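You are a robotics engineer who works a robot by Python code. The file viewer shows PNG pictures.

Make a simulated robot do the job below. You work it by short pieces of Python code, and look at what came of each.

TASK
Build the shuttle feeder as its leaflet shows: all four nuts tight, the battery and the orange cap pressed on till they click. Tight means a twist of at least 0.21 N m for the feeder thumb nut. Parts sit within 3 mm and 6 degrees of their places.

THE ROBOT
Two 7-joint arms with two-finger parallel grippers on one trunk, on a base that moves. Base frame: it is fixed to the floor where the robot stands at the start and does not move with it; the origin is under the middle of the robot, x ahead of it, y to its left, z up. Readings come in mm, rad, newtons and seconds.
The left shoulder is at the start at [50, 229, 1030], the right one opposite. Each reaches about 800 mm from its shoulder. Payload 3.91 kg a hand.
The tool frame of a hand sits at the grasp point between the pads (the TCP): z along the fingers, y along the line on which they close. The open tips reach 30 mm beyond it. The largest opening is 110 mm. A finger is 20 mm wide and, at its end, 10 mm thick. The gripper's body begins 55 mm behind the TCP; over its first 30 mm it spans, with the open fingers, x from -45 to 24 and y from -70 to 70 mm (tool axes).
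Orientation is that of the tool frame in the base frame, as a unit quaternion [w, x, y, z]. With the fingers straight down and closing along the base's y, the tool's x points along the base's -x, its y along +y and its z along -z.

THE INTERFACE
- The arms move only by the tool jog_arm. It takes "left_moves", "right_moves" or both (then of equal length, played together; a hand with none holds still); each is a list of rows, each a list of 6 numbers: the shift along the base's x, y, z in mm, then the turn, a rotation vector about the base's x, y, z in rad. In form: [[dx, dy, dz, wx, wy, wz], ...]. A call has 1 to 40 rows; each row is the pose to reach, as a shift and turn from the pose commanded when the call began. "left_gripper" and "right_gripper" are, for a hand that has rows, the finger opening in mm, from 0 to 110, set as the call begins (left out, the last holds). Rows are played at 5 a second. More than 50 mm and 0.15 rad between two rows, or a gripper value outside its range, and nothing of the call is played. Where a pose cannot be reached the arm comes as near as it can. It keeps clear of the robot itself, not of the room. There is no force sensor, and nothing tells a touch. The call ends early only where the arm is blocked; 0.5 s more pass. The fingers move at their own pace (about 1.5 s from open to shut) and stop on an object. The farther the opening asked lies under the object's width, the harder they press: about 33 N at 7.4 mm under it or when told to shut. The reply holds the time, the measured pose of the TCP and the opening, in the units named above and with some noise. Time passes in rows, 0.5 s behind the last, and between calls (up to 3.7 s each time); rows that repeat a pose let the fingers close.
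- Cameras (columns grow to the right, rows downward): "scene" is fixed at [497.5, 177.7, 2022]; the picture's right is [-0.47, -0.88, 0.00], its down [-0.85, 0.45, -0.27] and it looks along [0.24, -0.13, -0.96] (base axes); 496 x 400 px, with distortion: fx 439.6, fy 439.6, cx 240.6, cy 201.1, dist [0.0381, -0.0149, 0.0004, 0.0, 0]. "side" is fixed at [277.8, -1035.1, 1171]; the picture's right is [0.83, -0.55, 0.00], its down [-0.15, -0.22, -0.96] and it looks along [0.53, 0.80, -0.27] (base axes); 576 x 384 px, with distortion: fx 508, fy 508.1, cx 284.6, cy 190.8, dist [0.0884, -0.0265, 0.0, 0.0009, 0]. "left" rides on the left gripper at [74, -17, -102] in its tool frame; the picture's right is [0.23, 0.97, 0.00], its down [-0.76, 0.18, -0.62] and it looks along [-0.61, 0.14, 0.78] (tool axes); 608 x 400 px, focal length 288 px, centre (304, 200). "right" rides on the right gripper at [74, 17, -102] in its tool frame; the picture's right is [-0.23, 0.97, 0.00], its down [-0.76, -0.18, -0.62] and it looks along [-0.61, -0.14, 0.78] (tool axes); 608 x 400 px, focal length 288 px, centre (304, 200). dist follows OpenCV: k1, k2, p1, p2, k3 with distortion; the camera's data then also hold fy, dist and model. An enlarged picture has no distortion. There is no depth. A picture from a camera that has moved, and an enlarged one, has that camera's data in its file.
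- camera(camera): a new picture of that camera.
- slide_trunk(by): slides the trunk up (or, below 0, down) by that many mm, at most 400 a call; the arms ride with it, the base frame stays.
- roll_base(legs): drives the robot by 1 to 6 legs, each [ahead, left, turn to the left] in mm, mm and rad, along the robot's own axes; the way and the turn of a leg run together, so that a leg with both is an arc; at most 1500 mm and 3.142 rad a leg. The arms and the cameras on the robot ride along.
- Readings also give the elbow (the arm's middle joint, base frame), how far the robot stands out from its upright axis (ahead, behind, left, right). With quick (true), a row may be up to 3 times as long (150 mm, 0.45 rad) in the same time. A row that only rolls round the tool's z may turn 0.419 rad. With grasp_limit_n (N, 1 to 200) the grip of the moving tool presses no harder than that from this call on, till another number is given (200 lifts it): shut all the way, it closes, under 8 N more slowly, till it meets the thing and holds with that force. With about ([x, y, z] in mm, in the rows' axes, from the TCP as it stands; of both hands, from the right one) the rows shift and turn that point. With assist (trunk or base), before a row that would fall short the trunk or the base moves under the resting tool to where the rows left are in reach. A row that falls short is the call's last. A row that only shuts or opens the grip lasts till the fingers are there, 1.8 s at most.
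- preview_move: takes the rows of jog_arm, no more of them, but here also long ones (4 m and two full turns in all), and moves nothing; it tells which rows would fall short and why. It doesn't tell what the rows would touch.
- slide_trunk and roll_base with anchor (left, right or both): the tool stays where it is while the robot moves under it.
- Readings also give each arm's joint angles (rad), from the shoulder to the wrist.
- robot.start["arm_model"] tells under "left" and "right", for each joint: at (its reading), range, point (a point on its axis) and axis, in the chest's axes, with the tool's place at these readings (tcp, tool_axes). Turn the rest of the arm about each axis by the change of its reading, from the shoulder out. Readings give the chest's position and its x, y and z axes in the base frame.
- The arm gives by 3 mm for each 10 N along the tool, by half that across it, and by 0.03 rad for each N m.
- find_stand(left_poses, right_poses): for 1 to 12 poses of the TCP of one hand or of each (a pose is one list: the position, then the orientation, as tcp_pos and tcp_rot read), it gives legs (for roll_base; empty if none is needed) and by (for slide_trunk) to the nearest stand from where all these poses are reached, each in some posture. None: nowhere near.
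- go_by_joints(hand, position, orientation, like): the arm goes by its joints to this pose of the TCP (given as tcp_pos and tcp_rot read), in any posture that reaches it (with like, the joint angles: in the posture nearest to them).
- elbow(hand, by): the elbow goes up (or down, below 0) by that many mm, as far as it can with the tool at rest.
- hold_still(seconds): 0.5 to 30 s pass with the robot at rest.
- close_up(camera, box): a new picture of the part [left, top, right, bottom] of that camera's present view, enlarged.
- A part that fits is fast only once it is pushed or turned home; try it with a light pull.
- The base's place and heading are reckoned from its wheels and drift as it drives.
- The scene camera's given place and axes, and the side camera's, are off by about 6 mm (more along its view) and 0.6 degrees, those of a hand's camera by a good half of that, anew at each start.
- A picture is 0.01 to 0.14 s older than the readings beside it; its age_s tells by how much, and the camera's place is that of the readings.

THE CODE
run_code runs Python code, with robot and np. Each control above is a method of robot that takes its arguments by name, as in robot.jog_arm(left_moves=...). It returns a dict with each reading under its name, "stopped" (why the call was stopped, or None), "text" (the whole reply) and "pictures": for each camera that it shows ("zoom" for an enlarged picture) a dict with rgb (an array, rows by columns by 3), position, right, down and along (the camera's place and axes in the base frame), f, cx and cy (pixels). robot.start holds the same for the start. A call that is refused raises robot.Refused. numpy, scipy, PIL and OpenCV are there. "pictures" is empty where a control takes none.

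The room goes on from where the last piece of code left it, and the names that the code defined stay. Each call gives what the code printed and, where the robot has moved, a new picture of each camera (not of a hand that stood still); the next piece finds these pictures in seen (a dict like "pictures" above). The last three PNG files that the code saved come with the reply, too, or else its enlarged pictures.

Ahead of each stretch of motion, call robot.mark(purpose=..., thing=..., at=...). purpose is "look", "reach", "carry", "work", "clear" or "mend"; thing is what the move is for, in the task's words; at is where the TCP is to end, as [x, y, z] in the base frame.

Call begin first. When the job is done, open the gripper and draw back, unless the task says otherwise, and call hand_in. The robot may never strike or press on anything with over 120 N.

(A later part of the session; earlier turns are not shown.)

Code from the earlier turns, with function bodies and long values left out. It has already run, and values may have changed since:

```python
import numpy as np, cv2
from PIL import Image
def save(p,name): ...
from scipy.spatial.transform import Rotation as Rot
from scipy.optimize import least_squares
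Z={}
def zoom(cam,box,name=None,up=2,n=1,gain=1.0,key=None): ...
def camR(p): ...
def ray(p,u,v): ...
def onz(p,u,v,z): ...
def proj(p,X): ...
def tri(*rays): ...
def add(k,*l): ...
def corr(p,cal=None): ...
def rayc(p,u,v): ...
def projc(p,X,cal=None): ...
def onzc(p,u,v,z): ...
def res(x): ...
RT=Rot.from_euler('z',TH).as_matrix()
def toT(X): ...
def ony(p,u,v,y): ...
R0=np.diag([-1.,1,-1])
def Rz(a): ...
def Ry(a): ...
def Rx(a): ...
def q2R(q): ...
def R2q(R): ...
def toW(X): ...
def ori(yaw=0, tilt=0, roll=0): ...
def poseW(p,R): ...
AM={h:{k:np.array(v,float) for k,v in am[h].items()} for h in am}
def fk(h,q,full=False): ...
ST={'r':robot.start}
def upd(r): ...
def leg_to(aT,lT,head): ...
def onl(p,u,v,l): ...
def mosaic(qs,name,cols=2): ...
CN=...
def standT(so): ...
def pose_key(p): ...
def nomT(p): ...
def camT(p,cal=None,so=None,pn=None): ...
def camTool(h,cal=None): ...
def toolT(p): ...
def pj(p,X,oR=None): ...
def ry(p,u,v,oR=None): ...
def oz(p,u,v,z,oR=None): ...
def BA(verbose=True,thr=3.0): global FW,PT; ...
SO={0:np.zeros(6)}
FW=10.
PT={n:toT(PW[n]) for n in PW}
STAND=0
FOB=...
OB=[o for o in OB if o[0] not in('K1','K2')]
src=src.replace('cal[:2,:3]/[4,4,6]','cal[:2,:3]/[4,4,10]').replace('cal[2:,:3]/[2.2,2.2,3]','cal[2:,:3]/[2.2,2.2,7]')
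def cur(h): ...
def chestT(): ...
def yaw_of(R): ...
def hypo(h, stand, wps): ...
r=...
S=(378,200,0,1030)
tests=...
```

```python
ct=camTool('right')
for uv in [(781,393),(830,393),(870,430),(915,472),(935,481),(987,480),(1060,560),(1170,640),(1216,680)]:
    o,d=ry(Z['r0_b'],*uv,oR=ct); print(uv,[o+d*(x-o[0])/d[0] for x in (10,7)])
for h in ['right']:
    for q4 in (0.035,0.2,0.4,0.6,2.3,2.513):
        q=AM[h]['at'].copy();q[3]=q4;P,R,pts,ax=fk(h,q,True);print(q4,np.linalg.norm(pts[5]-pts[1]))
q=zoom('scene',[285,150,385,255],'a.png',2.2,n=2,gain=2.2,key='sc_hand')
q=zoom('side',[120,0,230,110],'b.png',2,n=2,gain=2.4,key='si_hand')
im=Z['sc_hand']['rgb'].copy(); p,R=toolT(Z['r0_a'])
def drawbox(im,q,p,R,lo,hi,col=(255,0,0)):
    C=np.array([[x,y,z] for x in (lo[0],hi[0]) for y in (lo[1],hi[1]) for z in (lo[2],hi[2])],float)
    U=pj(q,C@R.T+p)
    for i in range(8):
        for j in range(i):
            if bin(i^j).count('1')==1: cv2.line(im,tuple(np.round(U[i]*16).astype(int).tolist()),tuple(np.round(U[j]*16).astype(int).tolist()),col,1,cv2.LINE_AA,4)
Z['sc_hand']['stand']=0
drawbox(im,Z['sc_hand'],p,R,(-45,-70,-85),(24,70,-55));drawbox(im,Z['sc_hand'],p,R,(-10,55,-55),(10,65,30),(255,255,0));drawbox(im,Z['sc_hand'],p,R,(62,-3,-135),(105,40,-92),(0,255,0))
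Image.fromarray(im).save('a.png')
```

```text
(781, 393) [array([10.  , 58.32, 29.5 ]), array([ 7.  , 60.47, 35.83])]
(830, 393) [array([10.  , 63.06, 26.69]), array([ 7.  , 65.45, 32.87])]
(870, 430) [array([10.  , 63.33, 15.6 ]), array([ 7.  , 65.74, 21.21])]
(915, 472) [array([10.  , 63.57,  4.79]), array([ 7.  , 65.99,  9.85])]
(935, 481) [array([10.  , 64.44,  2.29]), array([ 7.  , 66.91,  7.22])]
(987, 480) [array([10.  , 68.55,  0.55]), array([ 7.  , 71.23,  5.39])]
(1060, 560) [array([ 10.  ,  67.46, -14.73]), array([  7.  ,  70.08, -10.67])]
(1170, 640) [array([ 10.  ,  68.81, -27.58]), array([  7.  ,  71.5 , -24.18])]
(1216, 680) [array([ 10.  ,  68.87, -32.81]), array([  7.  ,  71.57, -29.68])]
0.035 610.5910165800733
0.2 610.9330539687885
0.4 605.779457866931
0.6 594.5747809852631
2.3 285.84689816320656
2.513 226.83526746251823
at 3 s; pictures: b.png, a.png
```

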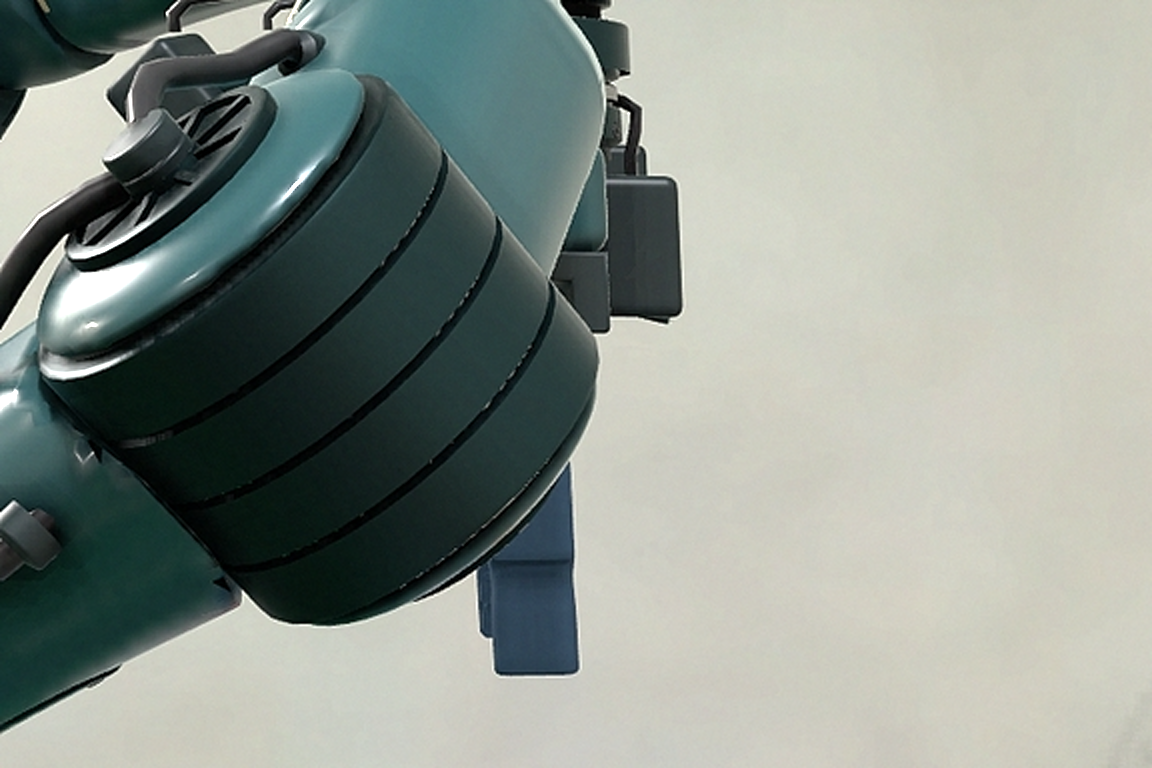

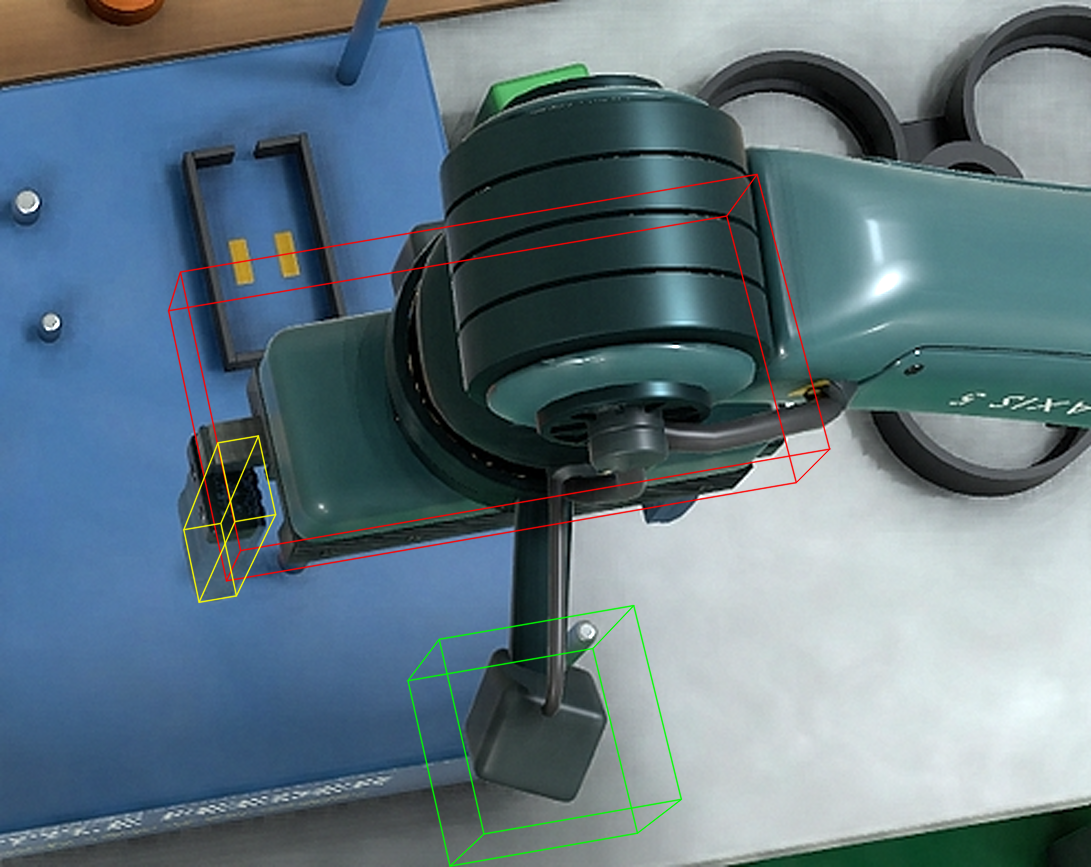

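```python
src2='''
def zoom(cam,box,name=None,up=2,n=1,gain=1.0,key=None):
    acc=None
    for i in range(n):
        p=robot.close_up(camera=cam,box=[int(round(b)) for b in box])['pictures']['zoom']
        acc=p['rgb'].astype(np.float32) if acc is None else acc+p['rgb']
    im=acc/n
    q=dict(p); q['cam']=cam; q['stand']=STAND
    if up!=1: im=cv2.resize(im,None,fx=up,fy=up,interpolation=cv2.INTER_CUBIC)
    q['f']=p['f']*up; q['cx']=(p['cx']+0.5)*up-0.5; q['cy']=(p['cy']+0.5)*up-0.5
    q['rgb']=np.clip(im*gain,0,255).astype(np.uint8)
    if name: Image.fromarray(q['rgb']).save(name)
    if key: Z[key]=q
    return q
def pic(cam):
    p=dict(robot.camera(camera=cam)['pictures'][cam]); p['cam']=cam; p['stand']=STAND; return p
SIZE={'scene':(496,400),'side':(576,384),'left':(608,400),'right':(608,400)}
def look(cam,X,mag=6,name=None,up=2,n=3,gain=1.6,key=None):
    p=pic(cam); u,v=pj(p,X); W,H=SIZE[cam]; w,h=W/mag,H/mag
    u=min(max(u,w/2),W-w/2); v=min(max(v,h/2),H-h/2)
    return zoom(cam,[u-w/2,v-h/2,u+w/2,v+h/2],name,up,n,gain,key)
def tool(h): return toolT(pic(h))
def ytr(R):
    """yaw, tilt, side lean of a tool orientation"""
    e=Rot.from_matrix(R@R0.T).as_euler('ZYX',degrees=True); return np.array([e[0],-e[1],e[2]])
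def oriE(e): return Rz(e[0])@Ry(-e[1])@Rx(e[2])@R0
YAW={'left':0.,'right':0.}
def state(h):
    p,R=tool(h); e=ytr(R); e[0]+=360*np.round((YAW[h]-e[0])/360); YAW[h]=e[0]; return np.r_[p,e]
def plan(s0,wps,vmax=44.,wmax=7.8,ramp=2.0):
    """wps: (pos, yaw[,tilt[,lean]]), options dict r= blend radius, v= mm per row on the way to it"""
    P=[np.array(s0,float)];rad=[0];V=[]
    for w in wps:
        o=w[-1] if isinstance(w[-1],dict) else {}; a=[x for x in w[1:] if not isinstance(x,dict)]
        P.append(np.r_[w[0],a,[0]*(3-len(a))].astype(float)); rad.append(o.get('r',40)); V.append((o.get('v',vmax),o.get('w',wmax)))
    def L(d): return max(np.linalg.norm(d[:3]),np.linalg.norm(d[3:])*2.5,1e-6)
    pts=[P[0]];lim=[]
    def line(b,v):
        a=pts[-1];n=max(2,int(L(b-a)/0.5))
        for t in np.linspace(0,1,n+1)[1:]: pts.append(a+(b-a)*t); lim.append(v)
    for i in range(1,len(P)-1):
        d0=P[i]-P[i-1];d1=P[i+1]-P[i]
        r0=min(rad[i]/L(d0),0.5 if i>1 else 0.9);r1=min(rad[i]/L(d1),0.5 if i<len(P)-2 else 0.9)
        A=P[i]-d0*r0;B=P[i]+d1*r1; line(A,V[i-1]); n=max(4,int((L(d0*r0)+L(d1*r1))/0.5))
        for t in np.linspace(0,1,n+1)[1:]:
            pts.append((1-t)**2*A+2*t*(1-t)*P[i]+t*t*B); lim.append(V[i-1] if t<0.5 else V[i])
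    line(P[-1],V[-1]); pts=np.array(pts);lim=np.array(lim,float);d=np.diff(pts,axis=0)
    dp=np.linalg.norm(d[:,:3],axis=1);dr=np.linalg.norm(d[:,3:],axis=1)
    ds=np.maximum(dp/vmax,dr/wmax)+1e-9; cap=np.minimum(1e3,ds/(np.maximum(dp/lim[:,0],dr/lim[:,1])+1e-9))
    acc=1/ramp; v=np.r_[0,np.minimum(cap[:-1],cap[1:]),0]
    for i in range(len(ds)): v[i+1]=min(v[i+1],np.sqrt(v[i]**2+2*acc*ds[i]))
    for i in range(len(ds))[::-1]: v[i]=min(v[i],np.sqrt(v[i+1]**2+2*acc*ds[i]))
    t=np.r_[0,np.cumsum(2*ds/(v[:-1]+v[1:]+1e-9))]; n=max(1,int(np.ceil(t[-1])))
    tt=np.linspace(0,t[-1],n+1)[1:]
    return np.stack([np.interp(tt,t,pts[:,k]) for k in range(6)],1)
def rows_of(s0,path):
    Rs,_=standT(SO[STAND]); M=RT@Rs.T; Ra=oriE(s0[3:])
    return [[round(float(x),5) for x in np.r_[M@(s[:3]-s0[:3]),M@Rot.from_matrix(oriE(s[3:])@Ra.T).as_rotvec()]] for s in path]
def boxpts(lo,hi,st=5):
    g=np.stack(np.meshgrid(*[np.linspace(a,b,max(2,int(np.ceil((b-a)/st))+1)) for a,b in zip(lo,hi)],indexing='ij'),-1).reshape(-1,3)
    return g[np.any(np.isclose(g,lo)|np.isclose(g,hi),1)]
def handpts(h,w):
    s=1 if h=='right' else -1; D={}
    f=np.vstack([boxpts((-10,w/2,2),(10,w/2+10,30),4),boxpts((-10,w/2,-55),(10,w/2+15,2),6)]); D['finger']=np.vstack([f,f*[1,-1,1]])
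    yb=max(58,w/2+15); D['body']=np.vstack([boxpts((-24,-yb,-110),(24,yb,-55),7),boxpts((-46,-20,-100),(-24,20,-55),7)])
    D['cam']=np.vstack([boxpts((62,s*19-20,-138),(105,s*19+20,-90),7),boxpts((24,s*12-10,-140),(62,s*12+10,-115),8)])
    D['wrist']=np.array([[52*np.cos(a),52*np.sin(a),z] for a in np.arange(0,6.28,0.2) for z in range(-240,-109,10)])
    return D
def sdf(o,X):
    if o[0]=='c':
        dr=np.hypot(X[:,0]-o[1],X[:,1]-o[2])-o[3]; dz=X[:,2]-o[4]
    else:
        Y=(X[:,:2]-o[1:3])@Rz(o[6])[:2,:2]; q=np.abs(Y)-o[3:5]; dr=np.linalg.norm(np.maximum(q,0),axis=1)+np.minimum(q.max(1),0); dz=X[:,2]-o[5]
    return np.hypot(np.maximum(dr,0),np.maximum(dz,0))+np.minimum(np.maximum(dr,dz),0)
def cylpts(c,r,z0,z1): return np.array([[c[0]+r*np.cos(a),c[1]+r*np.sin(a),z] for a in np.linspace(0,6.283,int(max(12,r*1.2))) for z in np.linspace(z0,z1,max(2,int((z1-z0)/8)))])
HELD={'left':None,'right':None}
def clear(h,s0,path,w,ignore=(),show=14):
    D=handpts(h,w)
    if HELD[h] is not None: D['held']=HELD[h]
    S=np.vstack([s0,path]); S=np.stack([np.interp(np.arange(0,len(S)-0.99,0.25),np.arange(len(S)),S[:,k]) for k in range(6)],1); out={}
    Rs=np.array([oriE(s[3:]) for s in S])
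    for part,X in D.items():
        Y=(np.einsum('nij,mj->nmi',Rs,X)+S[:,None,:3]); n,m,_=Y.shape; Y=Y.reshape(-1,3)
        for k,o in OBS.items():
            if k in ignore: continue
            d=sdf(o,Y); i=d.argmin()
            if d[i]<show: out[part+'/'+k]=(round(float(d[i]),1),round(i//m/4,1))
    return out
WID={'left':110,'right':110}
def report(hs=('left','right')):
    r=ST['r']
    for h in hs: print(h,'at',state(h),'w',r[h+'_width'],'q',np.array(r[h+'_joint angles']),'elbow',toT(r[h+'_elbow']))
    print('t',r['time'],'stopped',r['stopped'],'chest',toT(r['chest position']))
def go(L=None,R=None,lg=None,rg=None,dry=False,ignore=(),hold=0,lim=None,delay={},force=False,**kw):
    args={};paths={};s0={}
    for h,w,g in (('left',L,lg),('right',R,rg)):
        if w is None: continue
        s0[h]=state(h); paths[h]=plan(s0[h],w,**kw)
        if delay.get(h): paths[h]=np.vstack([[s0[h]]*delay[h],paths[h]])
    n=max(len(p) for p in paths.values())+hold; ok=True
    for h,g in (('left',lg),('right',rg)):
        if h not in paths: continue
        p=paths[h]; c=clear(h,s0[h],p,max(WID[h],g or 0) if (g is None or len(p)<9) else g,ignore)
        print(h,len(p),'rows; near:',c)
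        if any(v[0]<0.5 for v in c.values()): ok=False
        paths[h]=np.vstack([p]+[p[-1:]]*(n-len(p))); args[h+'_moves']=rows_of(s0[h],paths[h])
    assert n<=40,n
    pv=robot.preview_move(**args)['text']
    if 'every row is in reach' not in pv or 'fall short' in pv: print('PREVIEW',pv); ok=False
    if dry: return paths
    if not(ok or force): raise RuntimeError('not played')
    for h,g in (('left',lg),('right',rg)):
        if h in paths and g is not None: args[h+'_gripper']=float(g); WID[h]=g
    if lim is not None: args['grasp_limit_n']=lim
    r=upd(robot.jog_arm(**args))
    for h in paths: YAW[h]=paths[h][-1][3]
    report(list(paths)); return r
def mark(purpose,thing,p):
    Rs,ts=standT(SO[STAND]); robot.mark(purpose=purpose,thing=thing,at=[round(float(v),1) for v in toW(Rs.T@(np.array(p,float)-ts))])
def grip(h,g,lim=None):
    a={h+'_moves':[[0.]*6],h+'_gripper':float(g)}
    if lim is not None: a['grasp_limit_n']=lim
    r=upd(robot.jog_arm(**a)); WID[h]=r[h+'_width']; print('width',r[h+'_width'],'t',r['time'],r['stopped']); return r
'''
exec(src2)
ZT=761.5
def C(n,r,z=None): return ('c',PT[n][0],PT[n][1],r,PT[n][2] if z is None else z)
OBS={'table':('b',915,150,350,1500,ZT,0),'base':('b',734.3,188.5,129,149,822,0),'board':('b',945,58,60,190,765.5,0),
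 'tray':('b',700,471,88,88,785,-8),'leaf0':('b',1150,-165,113,215,830,0),'leaf1':('b',1165,-165,98,215,900,0),'leaf2':('b',1185,-165,85,215,1060,0),'wall':('b',1360,150,100,2000,2500,0),
 'battery':('b',809,-5,35,18,805,0),'holder':('b',794,110.5,39,21,834,0),'chute':('b',802,649,55,36,799,15),'plate':('b',1024.5,569,151,131,777.5,0),'PP':C('PP',12.5),
 'W1':C('W1',52,782),'W1h':C('W1',18),'W2':('c',1155,292,52,782),'W2h':('c',1155,292,18,793.3),'cap':('c',916,129.5,16,785),'CH':C('CH',19)}
for n in ['FL','FR','BL','BR']: OBS[n]=C(n+'t',4)
for n in ['AL','AR','P1','P2']: OBS[n]=C(n+'t',5)
for n in ['S1','S2','S3','S4']: OBS[n]=C(n,10.5)
for n in ['N1','N2','N3','N4']: OBS[n]=C(n,15)
for n in ['B1','B2']: OBS[n]=C(n,12.5)
for n in ['T1','T2','T3']: OBS[n]=C(n,33.5)
for n in ['CR1','CR2','CR3']: OBS[n]=C(n,39)
print(state('left'),state('right'),toT(ST['r']['left_tcp_pos']),toT(ST['r']['right_tcp_pos']))
Rs,ts=standT(SO[0]); c,Rc=chestT(); c=Rs@c+ts; hd=np.arctan2((Rs@Rc)[1,0],(Rs@Rc)[0,0]); print(c,np.degrees(hd))
d=Rot.from_euler('z',-hd/2).as_matrix()@([379,190,c[2]]-c); leg=[float(d[0]),float(d[1]),float(-hd)];print(leg)
mark('reach','battery',state('right')[:3]+[d[0],d[1],0])
r=upd(robot.roll_base(legs=[leg]));print(r['text'])
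STAND=1;SO[1]=SO[0].copy();report()
```

```text
[ 642.02  472.96 1131.89    0.39   -0.04    0.02] [ 626.11  128.75 1109.86    0.36    0.01    0.01] [ 645.55  472.04 1132.  ] [ 630.92  128.35 1109.9 ]
[ 293.29  242.68 1029.63] 0.3678484638862804
[85.54234122146701, -52.95198499005153, -0.006420166843219049]
time: 4.1
left_tcp_pos: [828.5, 161.6, 1132.4]
left_tcp_rot: [0.0, 0.161, 0.987, 0.0]
left_width: 109.9
left_joint angles: [-0.248, 2.445, 0.812, 1.765, 2.484, -1.705, 0.744]
left_elbow: [676.3, 409.8, 1265.4]
right_tcp_pos: [699.9, -159.0, 1109.9]
right_tcp_rot: [0.0, 0.163, 0.987, 0.0]
right_width: 109.9
right_joint angles: [2.054, 0.572, -1.223, 1.82, -0.969, 2.011, -1.681]
right_elbow: [572.1, -394.4, 1160.0]
trunk travel left (down, up): [-250.0, 253.0]
robot x, y, heading: [423.0, 58.5, -0.324]
stands out: [398.0, 295.0, 491.0, 447.0]
chest position: [424.6, 58.6, 1030.3]
chest axes: [[0.9472, -0.3206, -0.0003], [0.3206, 0.9472, 0.0003], [0.0002, -0.0004, 1.0]]
left at [ 728.33  419.18 1131.65   -0.01    0.01   -0.  ] w 109.9 q [-0.25  2.44  0.81  1.76  2.48 -1.71  0.74] elbow [ 507.98  606.03 1265.4 ]
right at [ 709.26   73.97 1110.52   -0.     -0.06    0.05] w 109.9 q [ 2.05  0.57 -1.22  1.82 -0.97  2.01 -1.68] elbow [ 668.73 -188.8  1160.  ]
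t 4.1 stopped None chest [ 383.01  192.42 1030.3 ]
at 4 s; pictures: scene, right, left, side
```

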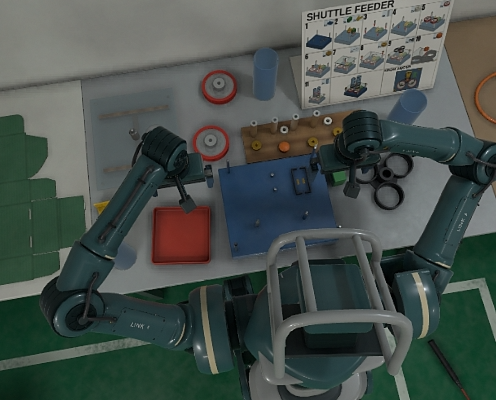

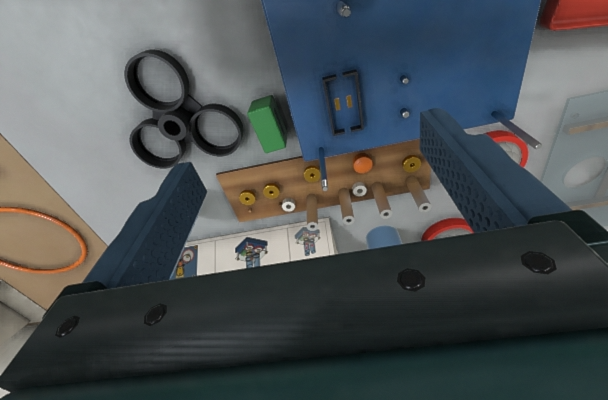

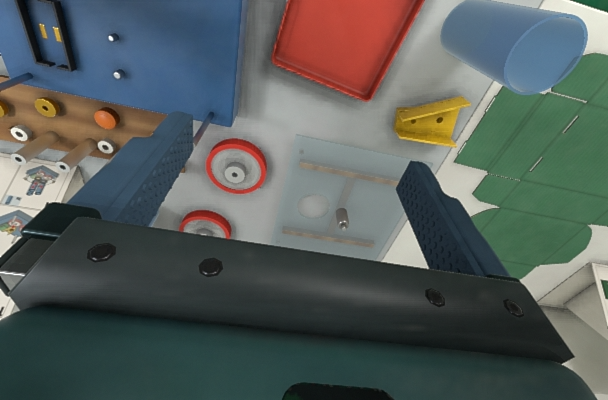

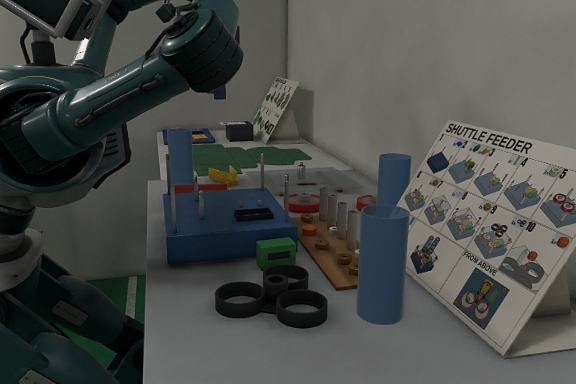

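```python
src3='''
from scipy.ndimage import map_coordinates, gaussian_filter
def samp(im,U):
    return np.stack([map_coordinates(im[...,c],[U[...,1],U[...,0]],order=1,mode='nearest') for c in range(im.shape[2])],-1)
def ring(X,r,n=72,a0=0,a1=360):
    a=np.radians(np.linspace(a0,a1,n,endpoint=(a1-a0<360))); return np.asarray(X,float)+r*np.stack([np.cos(a),np.sin(a),0*a],1)
def circ(q,X,radii,search=3.0,band=0.8,arc=(0,360),draw=None,free=True,sig=1.2):
    """fit horizontal circles round X (z given); returns centre (3D on that level), radii, rms, pixel"""
    oR=camT(q); im=gaussian_filter(q['rgb'].astype(np.float32),(sig,sig,0)); X=np.array(X,float)
    px=np.linalg.norm(X-oR[0])/q['f']; e=max(px*1.5,0.1)
    st=max(px*1.2,0.15,search/25); g=np.arange(-search,search+1e-6,st); G=np.stack(np.meshgrid(g,g,[0.],indexing='ij'),-1).reshape(-1,1,3)
    sc=0
    for r in radii:
        d=np.linalg.norm(samp(im,pj(q,G+ring(X,r+e*1.5,48,*arc),oR))-samp(im,pj(q,G+ring(X,r-e*1.5,48,*arc),oR)),axis=-1); sc=sc+np.sqrt(d).mean(1)
    c=X+G[sc.argmax(),0]; rr=list(radii)
    for it in range(2):
        E=[]
        for k,r in enumerate(rr):
            t=np.arange(-band,band+1e-6,px/3); dirs=ring([0,0,0],1,90,*arc)
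            P=c+dirs[:,None,:]*(r+t)[None,:,None]; v=samp(im,pj(q,P,oR)); gr=np.linalg.norm(np.gradient(v,axis=1),axis=-1)
            i=gr.argmax(1); ok=(i>0)&(i<len(t)-1)
            for j in np.where(ok)[0]:
                w=np.maximum(gr[j]-0.6*gr[j,i[j]],0); lo=i[j];hi=i[j]
                while lo>0 and w[lo-1]>0: lo-=1
                while hi<len(t)-1 and w[hi+1]>0: hi+=1
                tt=(w[lo:hi+1]*t[lo:hi+1]).sum()/w[lo:hi+1].sum(); E.append((*(c+dirs[j]*(r+tt))[:2],k,gr[j,i[j]]))
        E=np.array(E); kk=E[:,2].astype(int); wt=np.minimum(1,E[:,3]/np.median(E[:,3]))
        def f(x): return np.r_[wt*(np.hypot(E[:,0]-x[0],E[:,1]-x[1])-x[2:][kk]),(x[2:]-radii)*(0.05 if free else 30)]
        s=least_squares(f,np.r_[c[:2],rr],loss='cauchy',f_scale=max(px*0.5,0.05)); c=np.r_[s.x[:2],X[2]]; rr=list(s.x[2:])
    if draw is not None:
        for r in rr: poly(draw,q,ring(c,r,36),(255,0,0),dots=True)
    return c,np.array(rr),float(np.median(np.abs(s.fun))),pj(q,c,oR)
def poly(im,q,X,col=(255,0,0),dots=False,closed=True,oR=None):
    U=np.round(pj(q,X,oR)*16).astype(np.int32)
    if dots:
        for u in U.reshape(-1,2): cv2.circle(im,(int(u[0]),int(u[1])),12,col,-1,cv2.LINE_AA,4)
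    else: cv2.polylines(im,[U],closed,col,1,cv2.LINE_AA,4)
def crop(q,X,half,out=300,im=None):
    u,v=pj(q,X); s=half*q['f']/np.linalg.norm(np.asarray(X)-camT(q)[0]); k=out/2/s
    M=np.array([[k,0,out/2-k*u],[0,k,out/2-k*v]]); c=dict(q); c['rgb']=cv2.warpAffine(q['rgb'] if im is None else im,M,(out,out),flags=cv2.INTER_CUBIC)
    c['f']=q['f']*k; c['cx']=k*q['cx']+M[0,2]; c['cy']=k*q['cy']+M[1,2]; return c
RAD={'S':[10.45,4.7],'B':[12.5,5.4],'N':[14.6,4.4],'W':[18.,5.6]}
NK=[0]
def auto(cam,names,search=3,name='a.png',addobs=True,mag=6,n=2,cols=4,sg=1.0,out=300):
    tiles=[];R={}
    for nm in names:
        NK[0]+=1; key='z%d'%NK[0]; q=look(cam,PT[nm],mag,None,2,n,1.3,key)
        c,rr,e,uv=circ(q,PT[nm],RAD[nm] if nm in RAD else RAD[nm[0]],search); R[nm]=(key,c,uv)
        print(cam,nm,key,'d',(c-PT[nm])[:2],'r',rr,'e %.3f'%e)
        t=crop(q,c,max(rr)*1.5,out)
        for r in rr: poly(t['rgb'],t,ring(c,r,24),dots=True)
        cv2.putText(t['rgb'],nm,(5,20),0,0.6,(255,255,0),1); tiles.append(t)
        if addobs: OB.append((nm,key,uv[0],uv[1],sg))
    if name: mosaic(tiles,name,cols)
    return R
'''
exec(src3)
PT['W2']=np.array([1155,292,793.3])
r1=auto('right',['S1','S2','S3','S4','B1','B2','N1','N2','N3','N4'],search=6,addobs=False)
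r2=auto('left',['S3','S4','B1','B2','N2','N3','W1'],search=6,name='b.png',addobs=False)
r3=auto('scene',['S1','S2','S3','S4','B1','B2','N1','N2','N3','W1','W2'],search=2,name='c.png',addobs=False)
```

```text
right S1 z1 d [0.2  0.47] r [10.01  4.51] e 0.011
right S2 z2 d [0.17 0.28] r [10.02  4.5 ] e 0.016
right S3 z3 d [0.41 0.4 ] r [10.02  4.49] e 0.012
right S4 z4 d [ 0.34 -0.01] r [10.03  4.49] e 0.017
right B1 z5 d [0.06 0.19] r [12.03  5.51] e 0.019
right B2 z6 d [ 0.26 -0.32] r [12.05  5.48] e 0.023
right N1 z7 d [-0.15  0.26] r [14.67  4.29] e 0.046
right N2 z8 d [-0.18 -0.  ] r [14.68  4.31] e 0.048
right N3 z9 d [ 0.08 -0.21] r [14.72  4.28] e 0.043
right N4 z10 d [ 0.36 -0.41] r [14.69  4.27] e 0.047
left S3 z11 d [1.02 0.37] r [10.03  4.5 ] e 0.017
left S4 z12 d [ 1.03 -0.14] r [10.05  4.51] e 0.017
left B1 z13 d [0.89 0.2 ] r [12.04  5.49] e 0.020
left B2 z14 d [ 0.99 -0.54] r [12.03  5.51] e 0.019
left N2 z15 d [0.71 0.09] r [14.7   4.32] e 0.040
left N3 z16 d [ 0.82 -0.11] r [14.53  4.62] e 0.158
left W1 z17 d [0.67 0.5 ] r [17.95  5.5 ] e 0.023
scene S1 z18 d [-0.24  0.14] r [9.95 4.52] e 0.014
scene S2 z19 d [-0.35 -0.09] r [9.98 4.53] e 0.015
scene S3 z20 d [-0.07  0.26] r [9.96 4.53] e 0.012
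scene S4 z21 d [-0.1   0.02] r [9.97 4.52] e 0.015
scene B1 z22 d [-0.12  0.07] r [12.01  5.53] e 0.022
scene B2 z23 d [ 0.   -0.31] r [11.98  5.51] e 0.021
scene N1 z24 d [-0.29  0.01] r [14.64  4.28] e 0.049
scene N2 z25 d [-0.4  0.1] r [14.63  4.32] e 0.055
scene N3 z26 d [-0.24  0.01] r [14.64  4.35] e 0.049
scene W1 z27 d [-0.23  0.14] r [17.93  5.51] e 0.022
scene W2 z28 d [-0.36 -0.81] r [17.95  5.53] e 0.023
at 4 s; pictures: a.png, b.png, c.png
```

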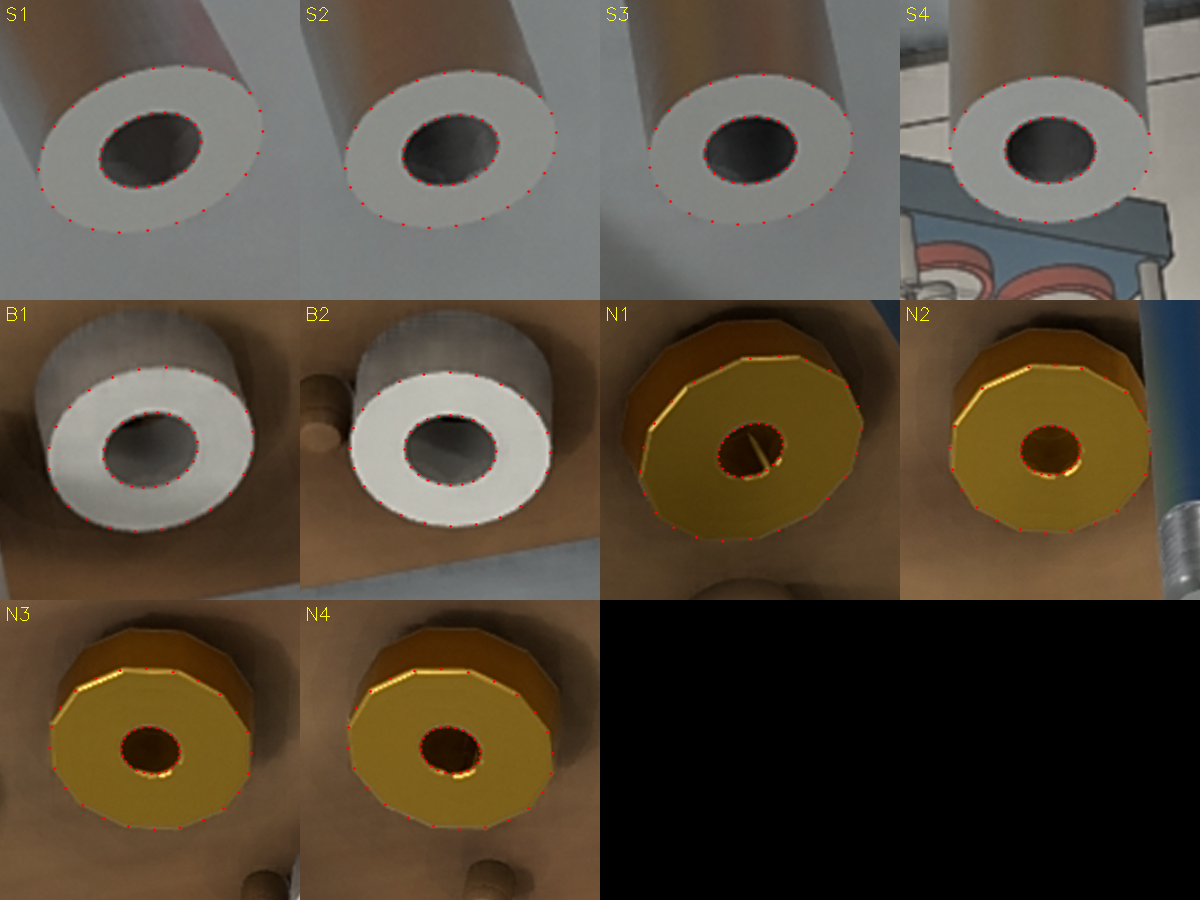

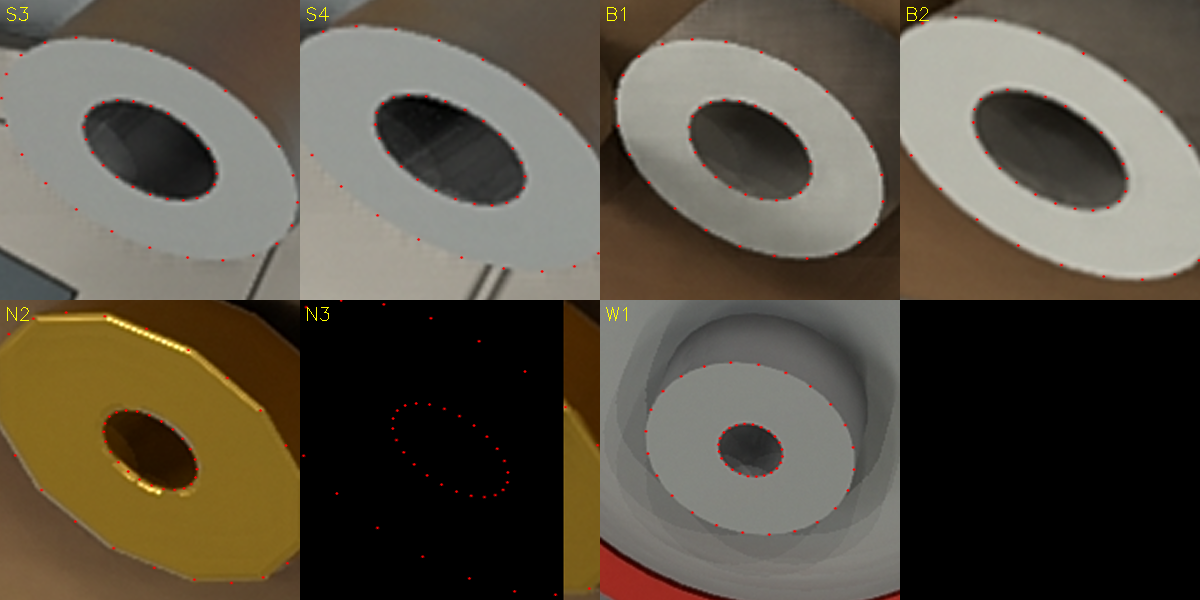

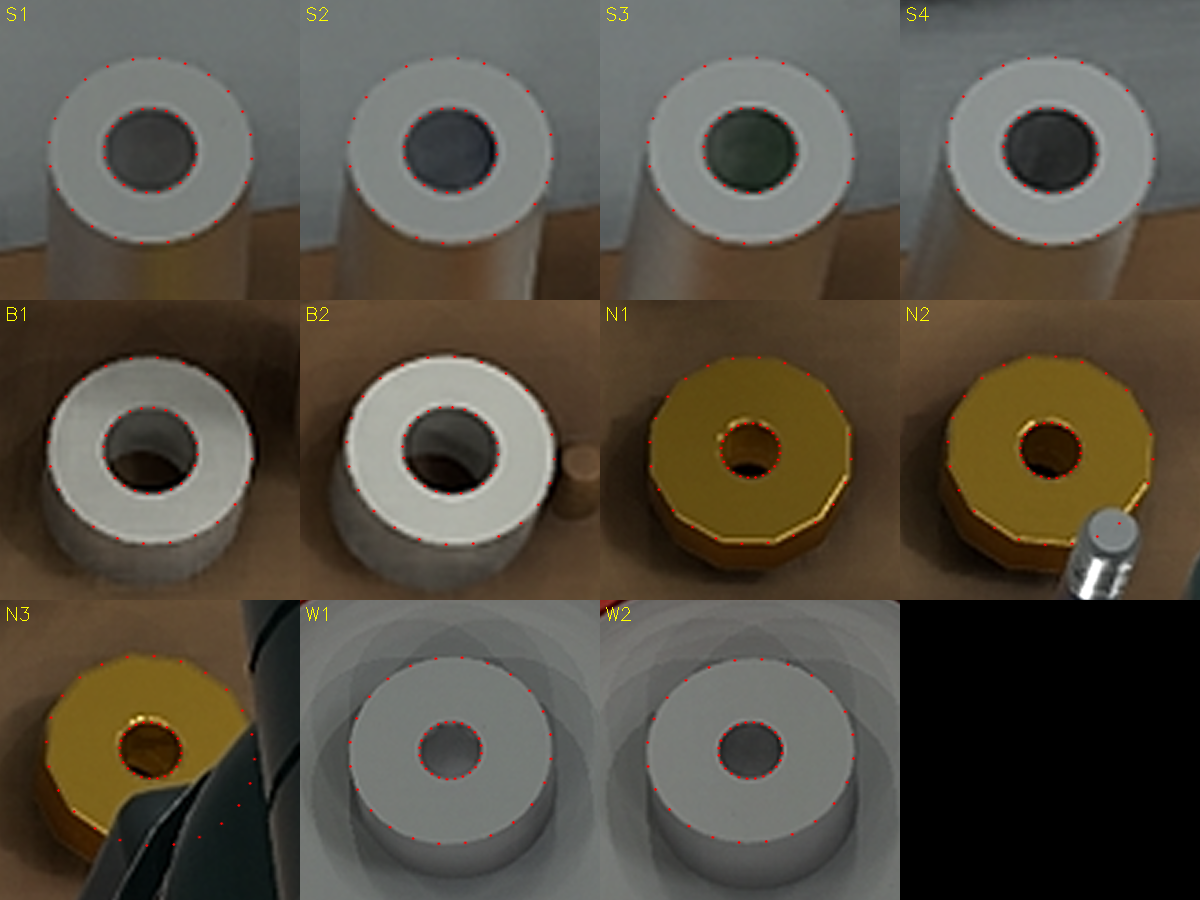

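```python
RAD={'S':[10.,4.5],'B':[12.,5.5],'N':[14.68,4.3],'W':[18.,5.5]}
for R,skip in ((r1,[]),(r2,['N3']),(r3,['N3'])):
    for nm,(key,c,uv) in R.items():
        if nm not in skip: OB.append((nm,key,uv[0],uv[1],2.0 if nm[0]=='N' else 1.0))
# refine the older hand-picked marks by the fitter
for i,o in enumerate(OB):
    nm=o[0]
    if len(o)==4 and nm[0] in 'SBNW' and nm[1].isdigit():
        q=Z[o[1]]
        if q['cam']=='side' or (nm,o[1]) in [('N2','r0_a'),('B2','l0_a'),('W1','r0_a')]: continue
        c,rr,e,uv=circ(q,oz(q,o[2],o[3],PT[nm][2]),RAD[nm[0]],1.0)
        print(nm,o[1],uv-o[2:4],rr,round(e,3))
        if np.linalg.norm(uv-o[2:4])<3: OB[i]=(nm,o[1],uv[0],uv[1],0.7 if nm[0]!='N' else 1.0)
s=BA()
tiles=[]
for nm in ['FLt','FRt','BLt','BRt','ALt','ARt','PP','P2t']:
    q=look('side',PT[nm],6,None,2,4,1.6,'si_'+nm); t=crop(q,PT[nm]-[0,0,7],14,300)
    poly(t['rgb'],t,ring(PT[nm],3,8),dots=True)
    for dz in (5,10,15): poly(t['rgb'],t,[PT[nm]+[-4,0,-dz],PT[nm]+[4,0,-dz]],(0,255,0),dots=True)
    tiles.append(t)
mosaic(tiles,'a.png',4)
tiles=[]
for cam,nm in [('scene','FLt'),('scene','BLt'),('scene','BRt'),('scene','ALt'),('scene','ARt'),('scene','P1t'),('scene','P2t'),('right','BLt'),('right','BRt'),('right','ARt'),('right','P1t'),('right','P2t'),('left','BLt'),('left','P1t'),('left','P2t'),('left','PP')]:
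    q=look(cam,PT[nm],6,None,2,4,1.6,cam+'1_'+nm); t=crop(q,PT[nm],9,300)
    poly(t['rgb'],t,ring(PT[nm],3,8),dots=True); cv2.putText(t['rgb'],cam+' '+nm,(5,20),0,0.6,(255,255,0),1);tiles.append(t)
mosaic(tiles,'b.png',4)
```

```text
S1 sc_rack [-0.27  0.61] [9.95 4.52] 0.033
S2 sc_rack [-0.37  0.36] [9.97 4.5 ] 0.024
S3 sc_rack [-0.39  0.77] [9.98 4.46] 0.028
S4 sc_rack [-0.55  0.8 ] [9.98 4.5 ] 0.029
N1 sc_rack [-0.07  0.54] [14.71  4.23] 0.059
N2 sc_rack [-0.01  0.86] [14.65  4.3 ] 0.071
N3 sc_rack [-0.2   0.89] [14.62  4.29] 0.074
N4 sc_rack [-0.18  0.42] [14.59  4.3 ] 0.063
B1 sc_rack [0.35 0.43] [12.    5.46] 0.031
W1 sc_wheels [-0.61 -0.04] [17.93  5.48] 0.054
N1 r0_a [-0.91 -0.22] [15.    3.96] 0.086
N2 l0_a [-1.32 -1.33] [14.73  3.9 ] 0.072
N3 r0_a [-0.51  0.53] [14.93  3.87] 0.055
N4 r0_a [-0.84  0.66] [14.85  3.8 ] 0.049
B1 r0_a [-0.15  0.49] [12.22  5.19] 0.037
B1 l0_a [-0.27 -0.21] [11.99  5.26] 0.042
B2 r0_a [-0.26  1.11] [12.13  5.18] 0.037
B2 sc_rack [ 0.05 -0.65] [12.    5.45] 0.034
W1 l0_a [-0.61  0.59] [17.91  5.2 ] 0.032
S3 l0_a [0.24 1.62] [10.09  4.26] 0.052
scene [-2.56 -1.2   7.72] [ 0.06 -0.59  0.39]
side [ 0.92  4.63 -2.78] [-0.28 -0.33 -0.45]
left [ 0.26 -0.5   2.58] [-0.2  -0.02  0.24]
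right [ 0.33 -0.63  9.83] [ 0.23 -0.05  0.02]
stand 0 [-4.99 -0.75  0.11] [ 0.01  0.   -0.12]
stand 1 [-5.1  -1.3  -0.09] [ 0.01 -0.   -0.12]
pose noise rms [0.08 0.04 0.08] [0.   0.01 0.01] fw 9.608735052761588 rms 0.45105791423736785
at 4 s; pictures: a.png, b.png
```

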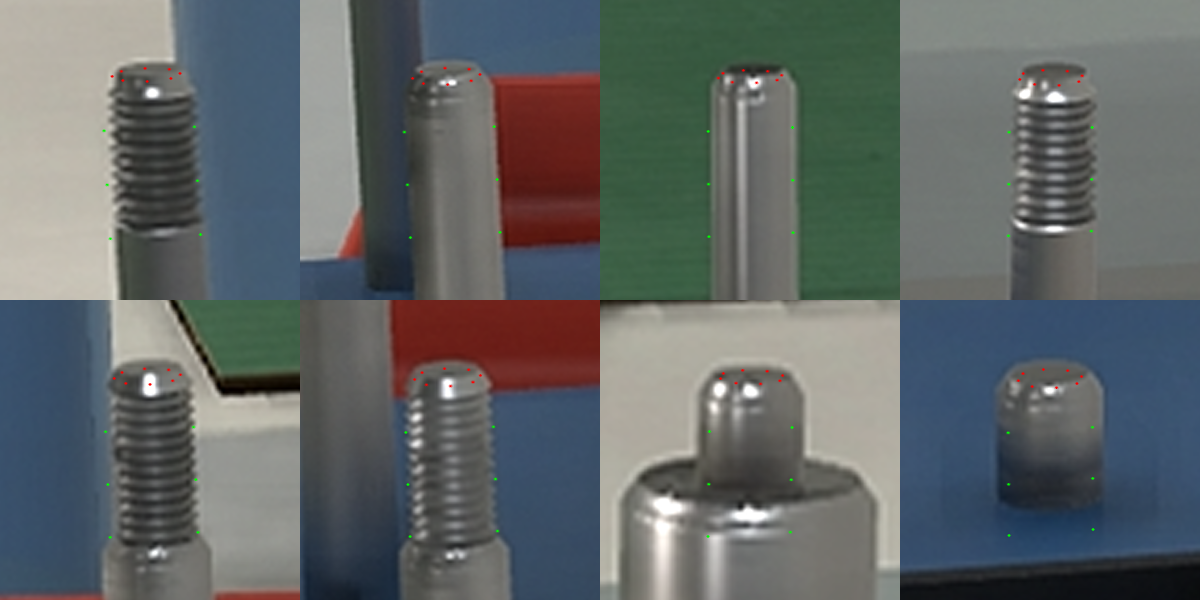

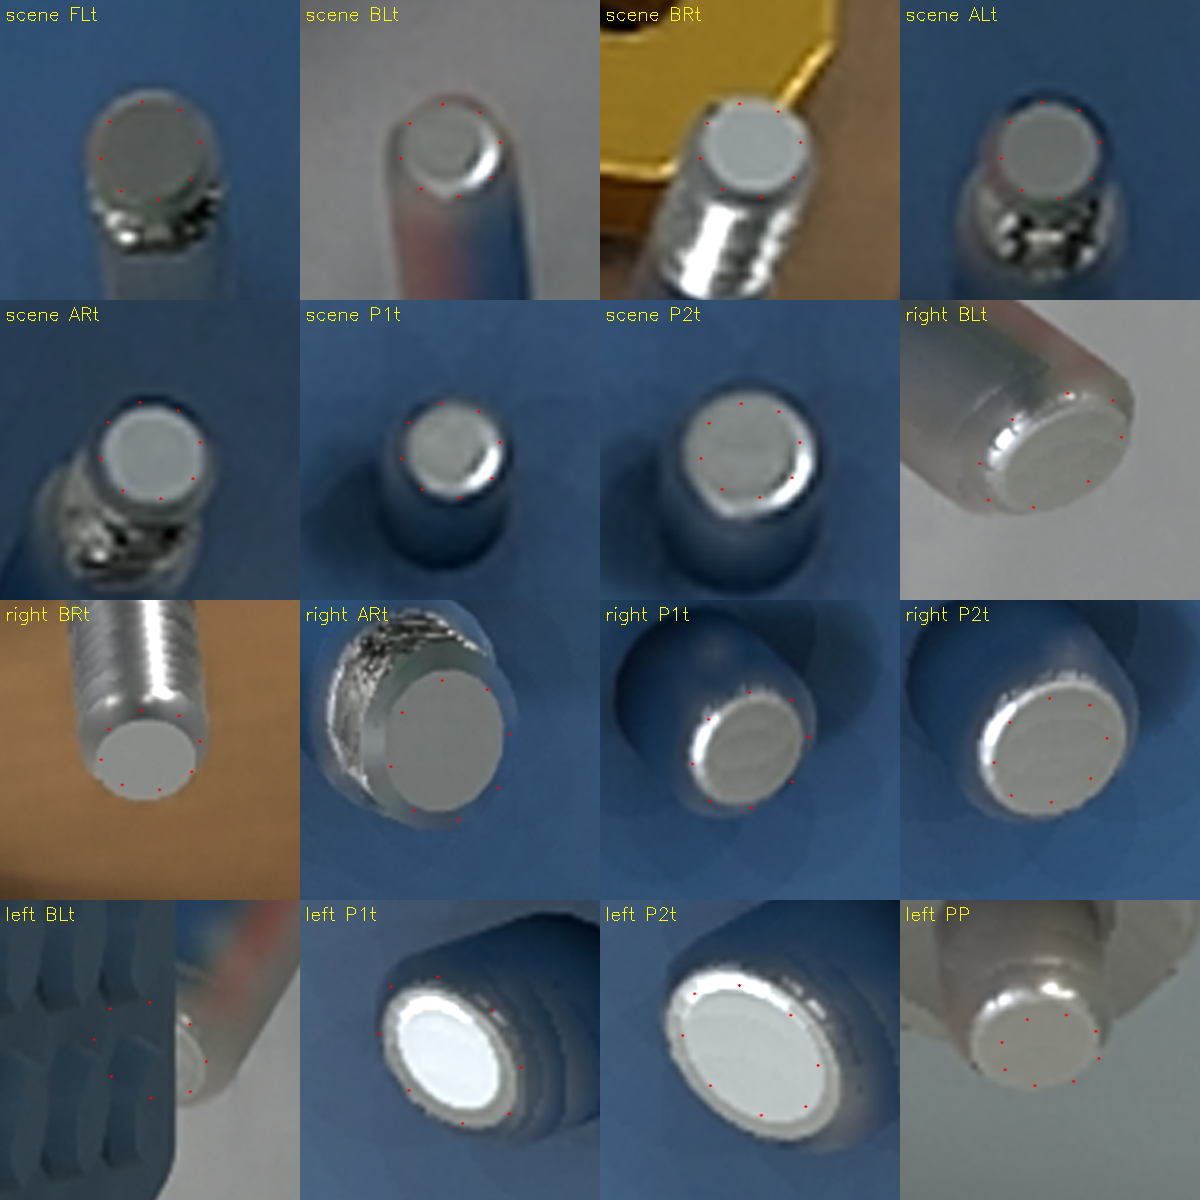

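```python
def addtile(nm,key,X,half,u,v,sg=2.0,out=300):
    t=crop(Z[key],X,half,out); q=Z[key]; k=t['f']/q['f']
    OB.append((nm,key,(u-t['cx'])/k+q['cx'],(v-t['cy'])/k+q['cy'],sg/k))
OB=[(o+(2.5,) if (len(o)==4 and o[0].endswith('t')) else o) for o in OB]
for nm,uv in dict(FLt=(150.5,66.5),FRt=(148.5,67.5),BLt=(153.6,69),BRt=(154,70),ALt=(149.5,67.5),ARt=(147.3,68.5),PP=(151,73),P2t=(150.5,69.5)).items(): addtile(nm,'si_'+nm,PT[nm]-[0,0,7],14,*uv,sg=1.3)
for cam,nm,u,v in [('scene','FLt',153,150),('scene','BLt',150,147),('scene','BRt',154,145),('scene','ALt',148,149),('scene','ARt',154,154),('scene','P1t',154,149),('scene','P2t',149,153),('right','BLt',157,155),('right','BRt',146,159),('right','ARt',144,140),('right','P1t',147,148),('right','P2t',152.5,148.5),('left','P1t',149,159),('left','P2t',154,155),('left','PP',134,142)]:
    addtile(nm,cam+'1_'+nm,PT[nm],9,u,v)
s=BA()
for n in ['FLt','FRt','BLt','BRt','ALt','ARt','P1t','P2t','FLb','S1','S2','S3','S4','N1','K1','K2','PP']: print(n,PT[n])
look('right',[807,-5,795],4.5,'a.png',2,3,1.6,'r1_bat');look('right',[794,111,828],4.5,'b.png',2,3,1.8,'r1_hold');look('side',[800,40,815],6,'c.png',2,3,2.0,'si_hold');
```

```text
scene [-2.88 -1.98  5.53] [-0.02 -0.6   0.38]
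side [ 0.67  5.22 -5.77] [-0.31 -0.33 -0.46]
left [ 0.07 -0.48  2.38] [-0.2   0.04  0.29]
right [ 0.55 -0.54 10.  ] [ 0.28 -0.13  0.05]
stand 0 [-5.69 -0.16  0.08] [ 0.    0.   -0.06]
stand 1 [-5.79 -0.83 -0.05] [ 0.02 -0.   -0.05]
pose noise rms [0.21 0.06 0.19] [0.01 0.01 0.01] fw 9.608554451860522 rms 0.48583053168003015
FLt [621.16 322.92 920.57]
FRt [620.97  54.15 916.57]
BLt [847.99 308.54 916.41]
BRt [847.6   67.62 920.7 ]
ALt [679.38 254.64 882.28]
ARt [679.08 122.09 882.42]
P1t [772.53 188.15 832.15]
P2t [816.71 188.08 832.26]
FLb [621.11 322.98 820.69]
S1 [977.62 212.81 844.29]
S2 [977.33 150.55 844.34]
S3 [977.1   88.24 844.33]
S4 [976.84  26.   844.36]
N1 [935.32 210.98 779.23]
K1 [786.42 117.96 820.76]
K2 [786.44 102.02 820.76]
PP [1025.44  569.82  826.94]
at 4 s; pictures: a.png, b.png, c.png
```

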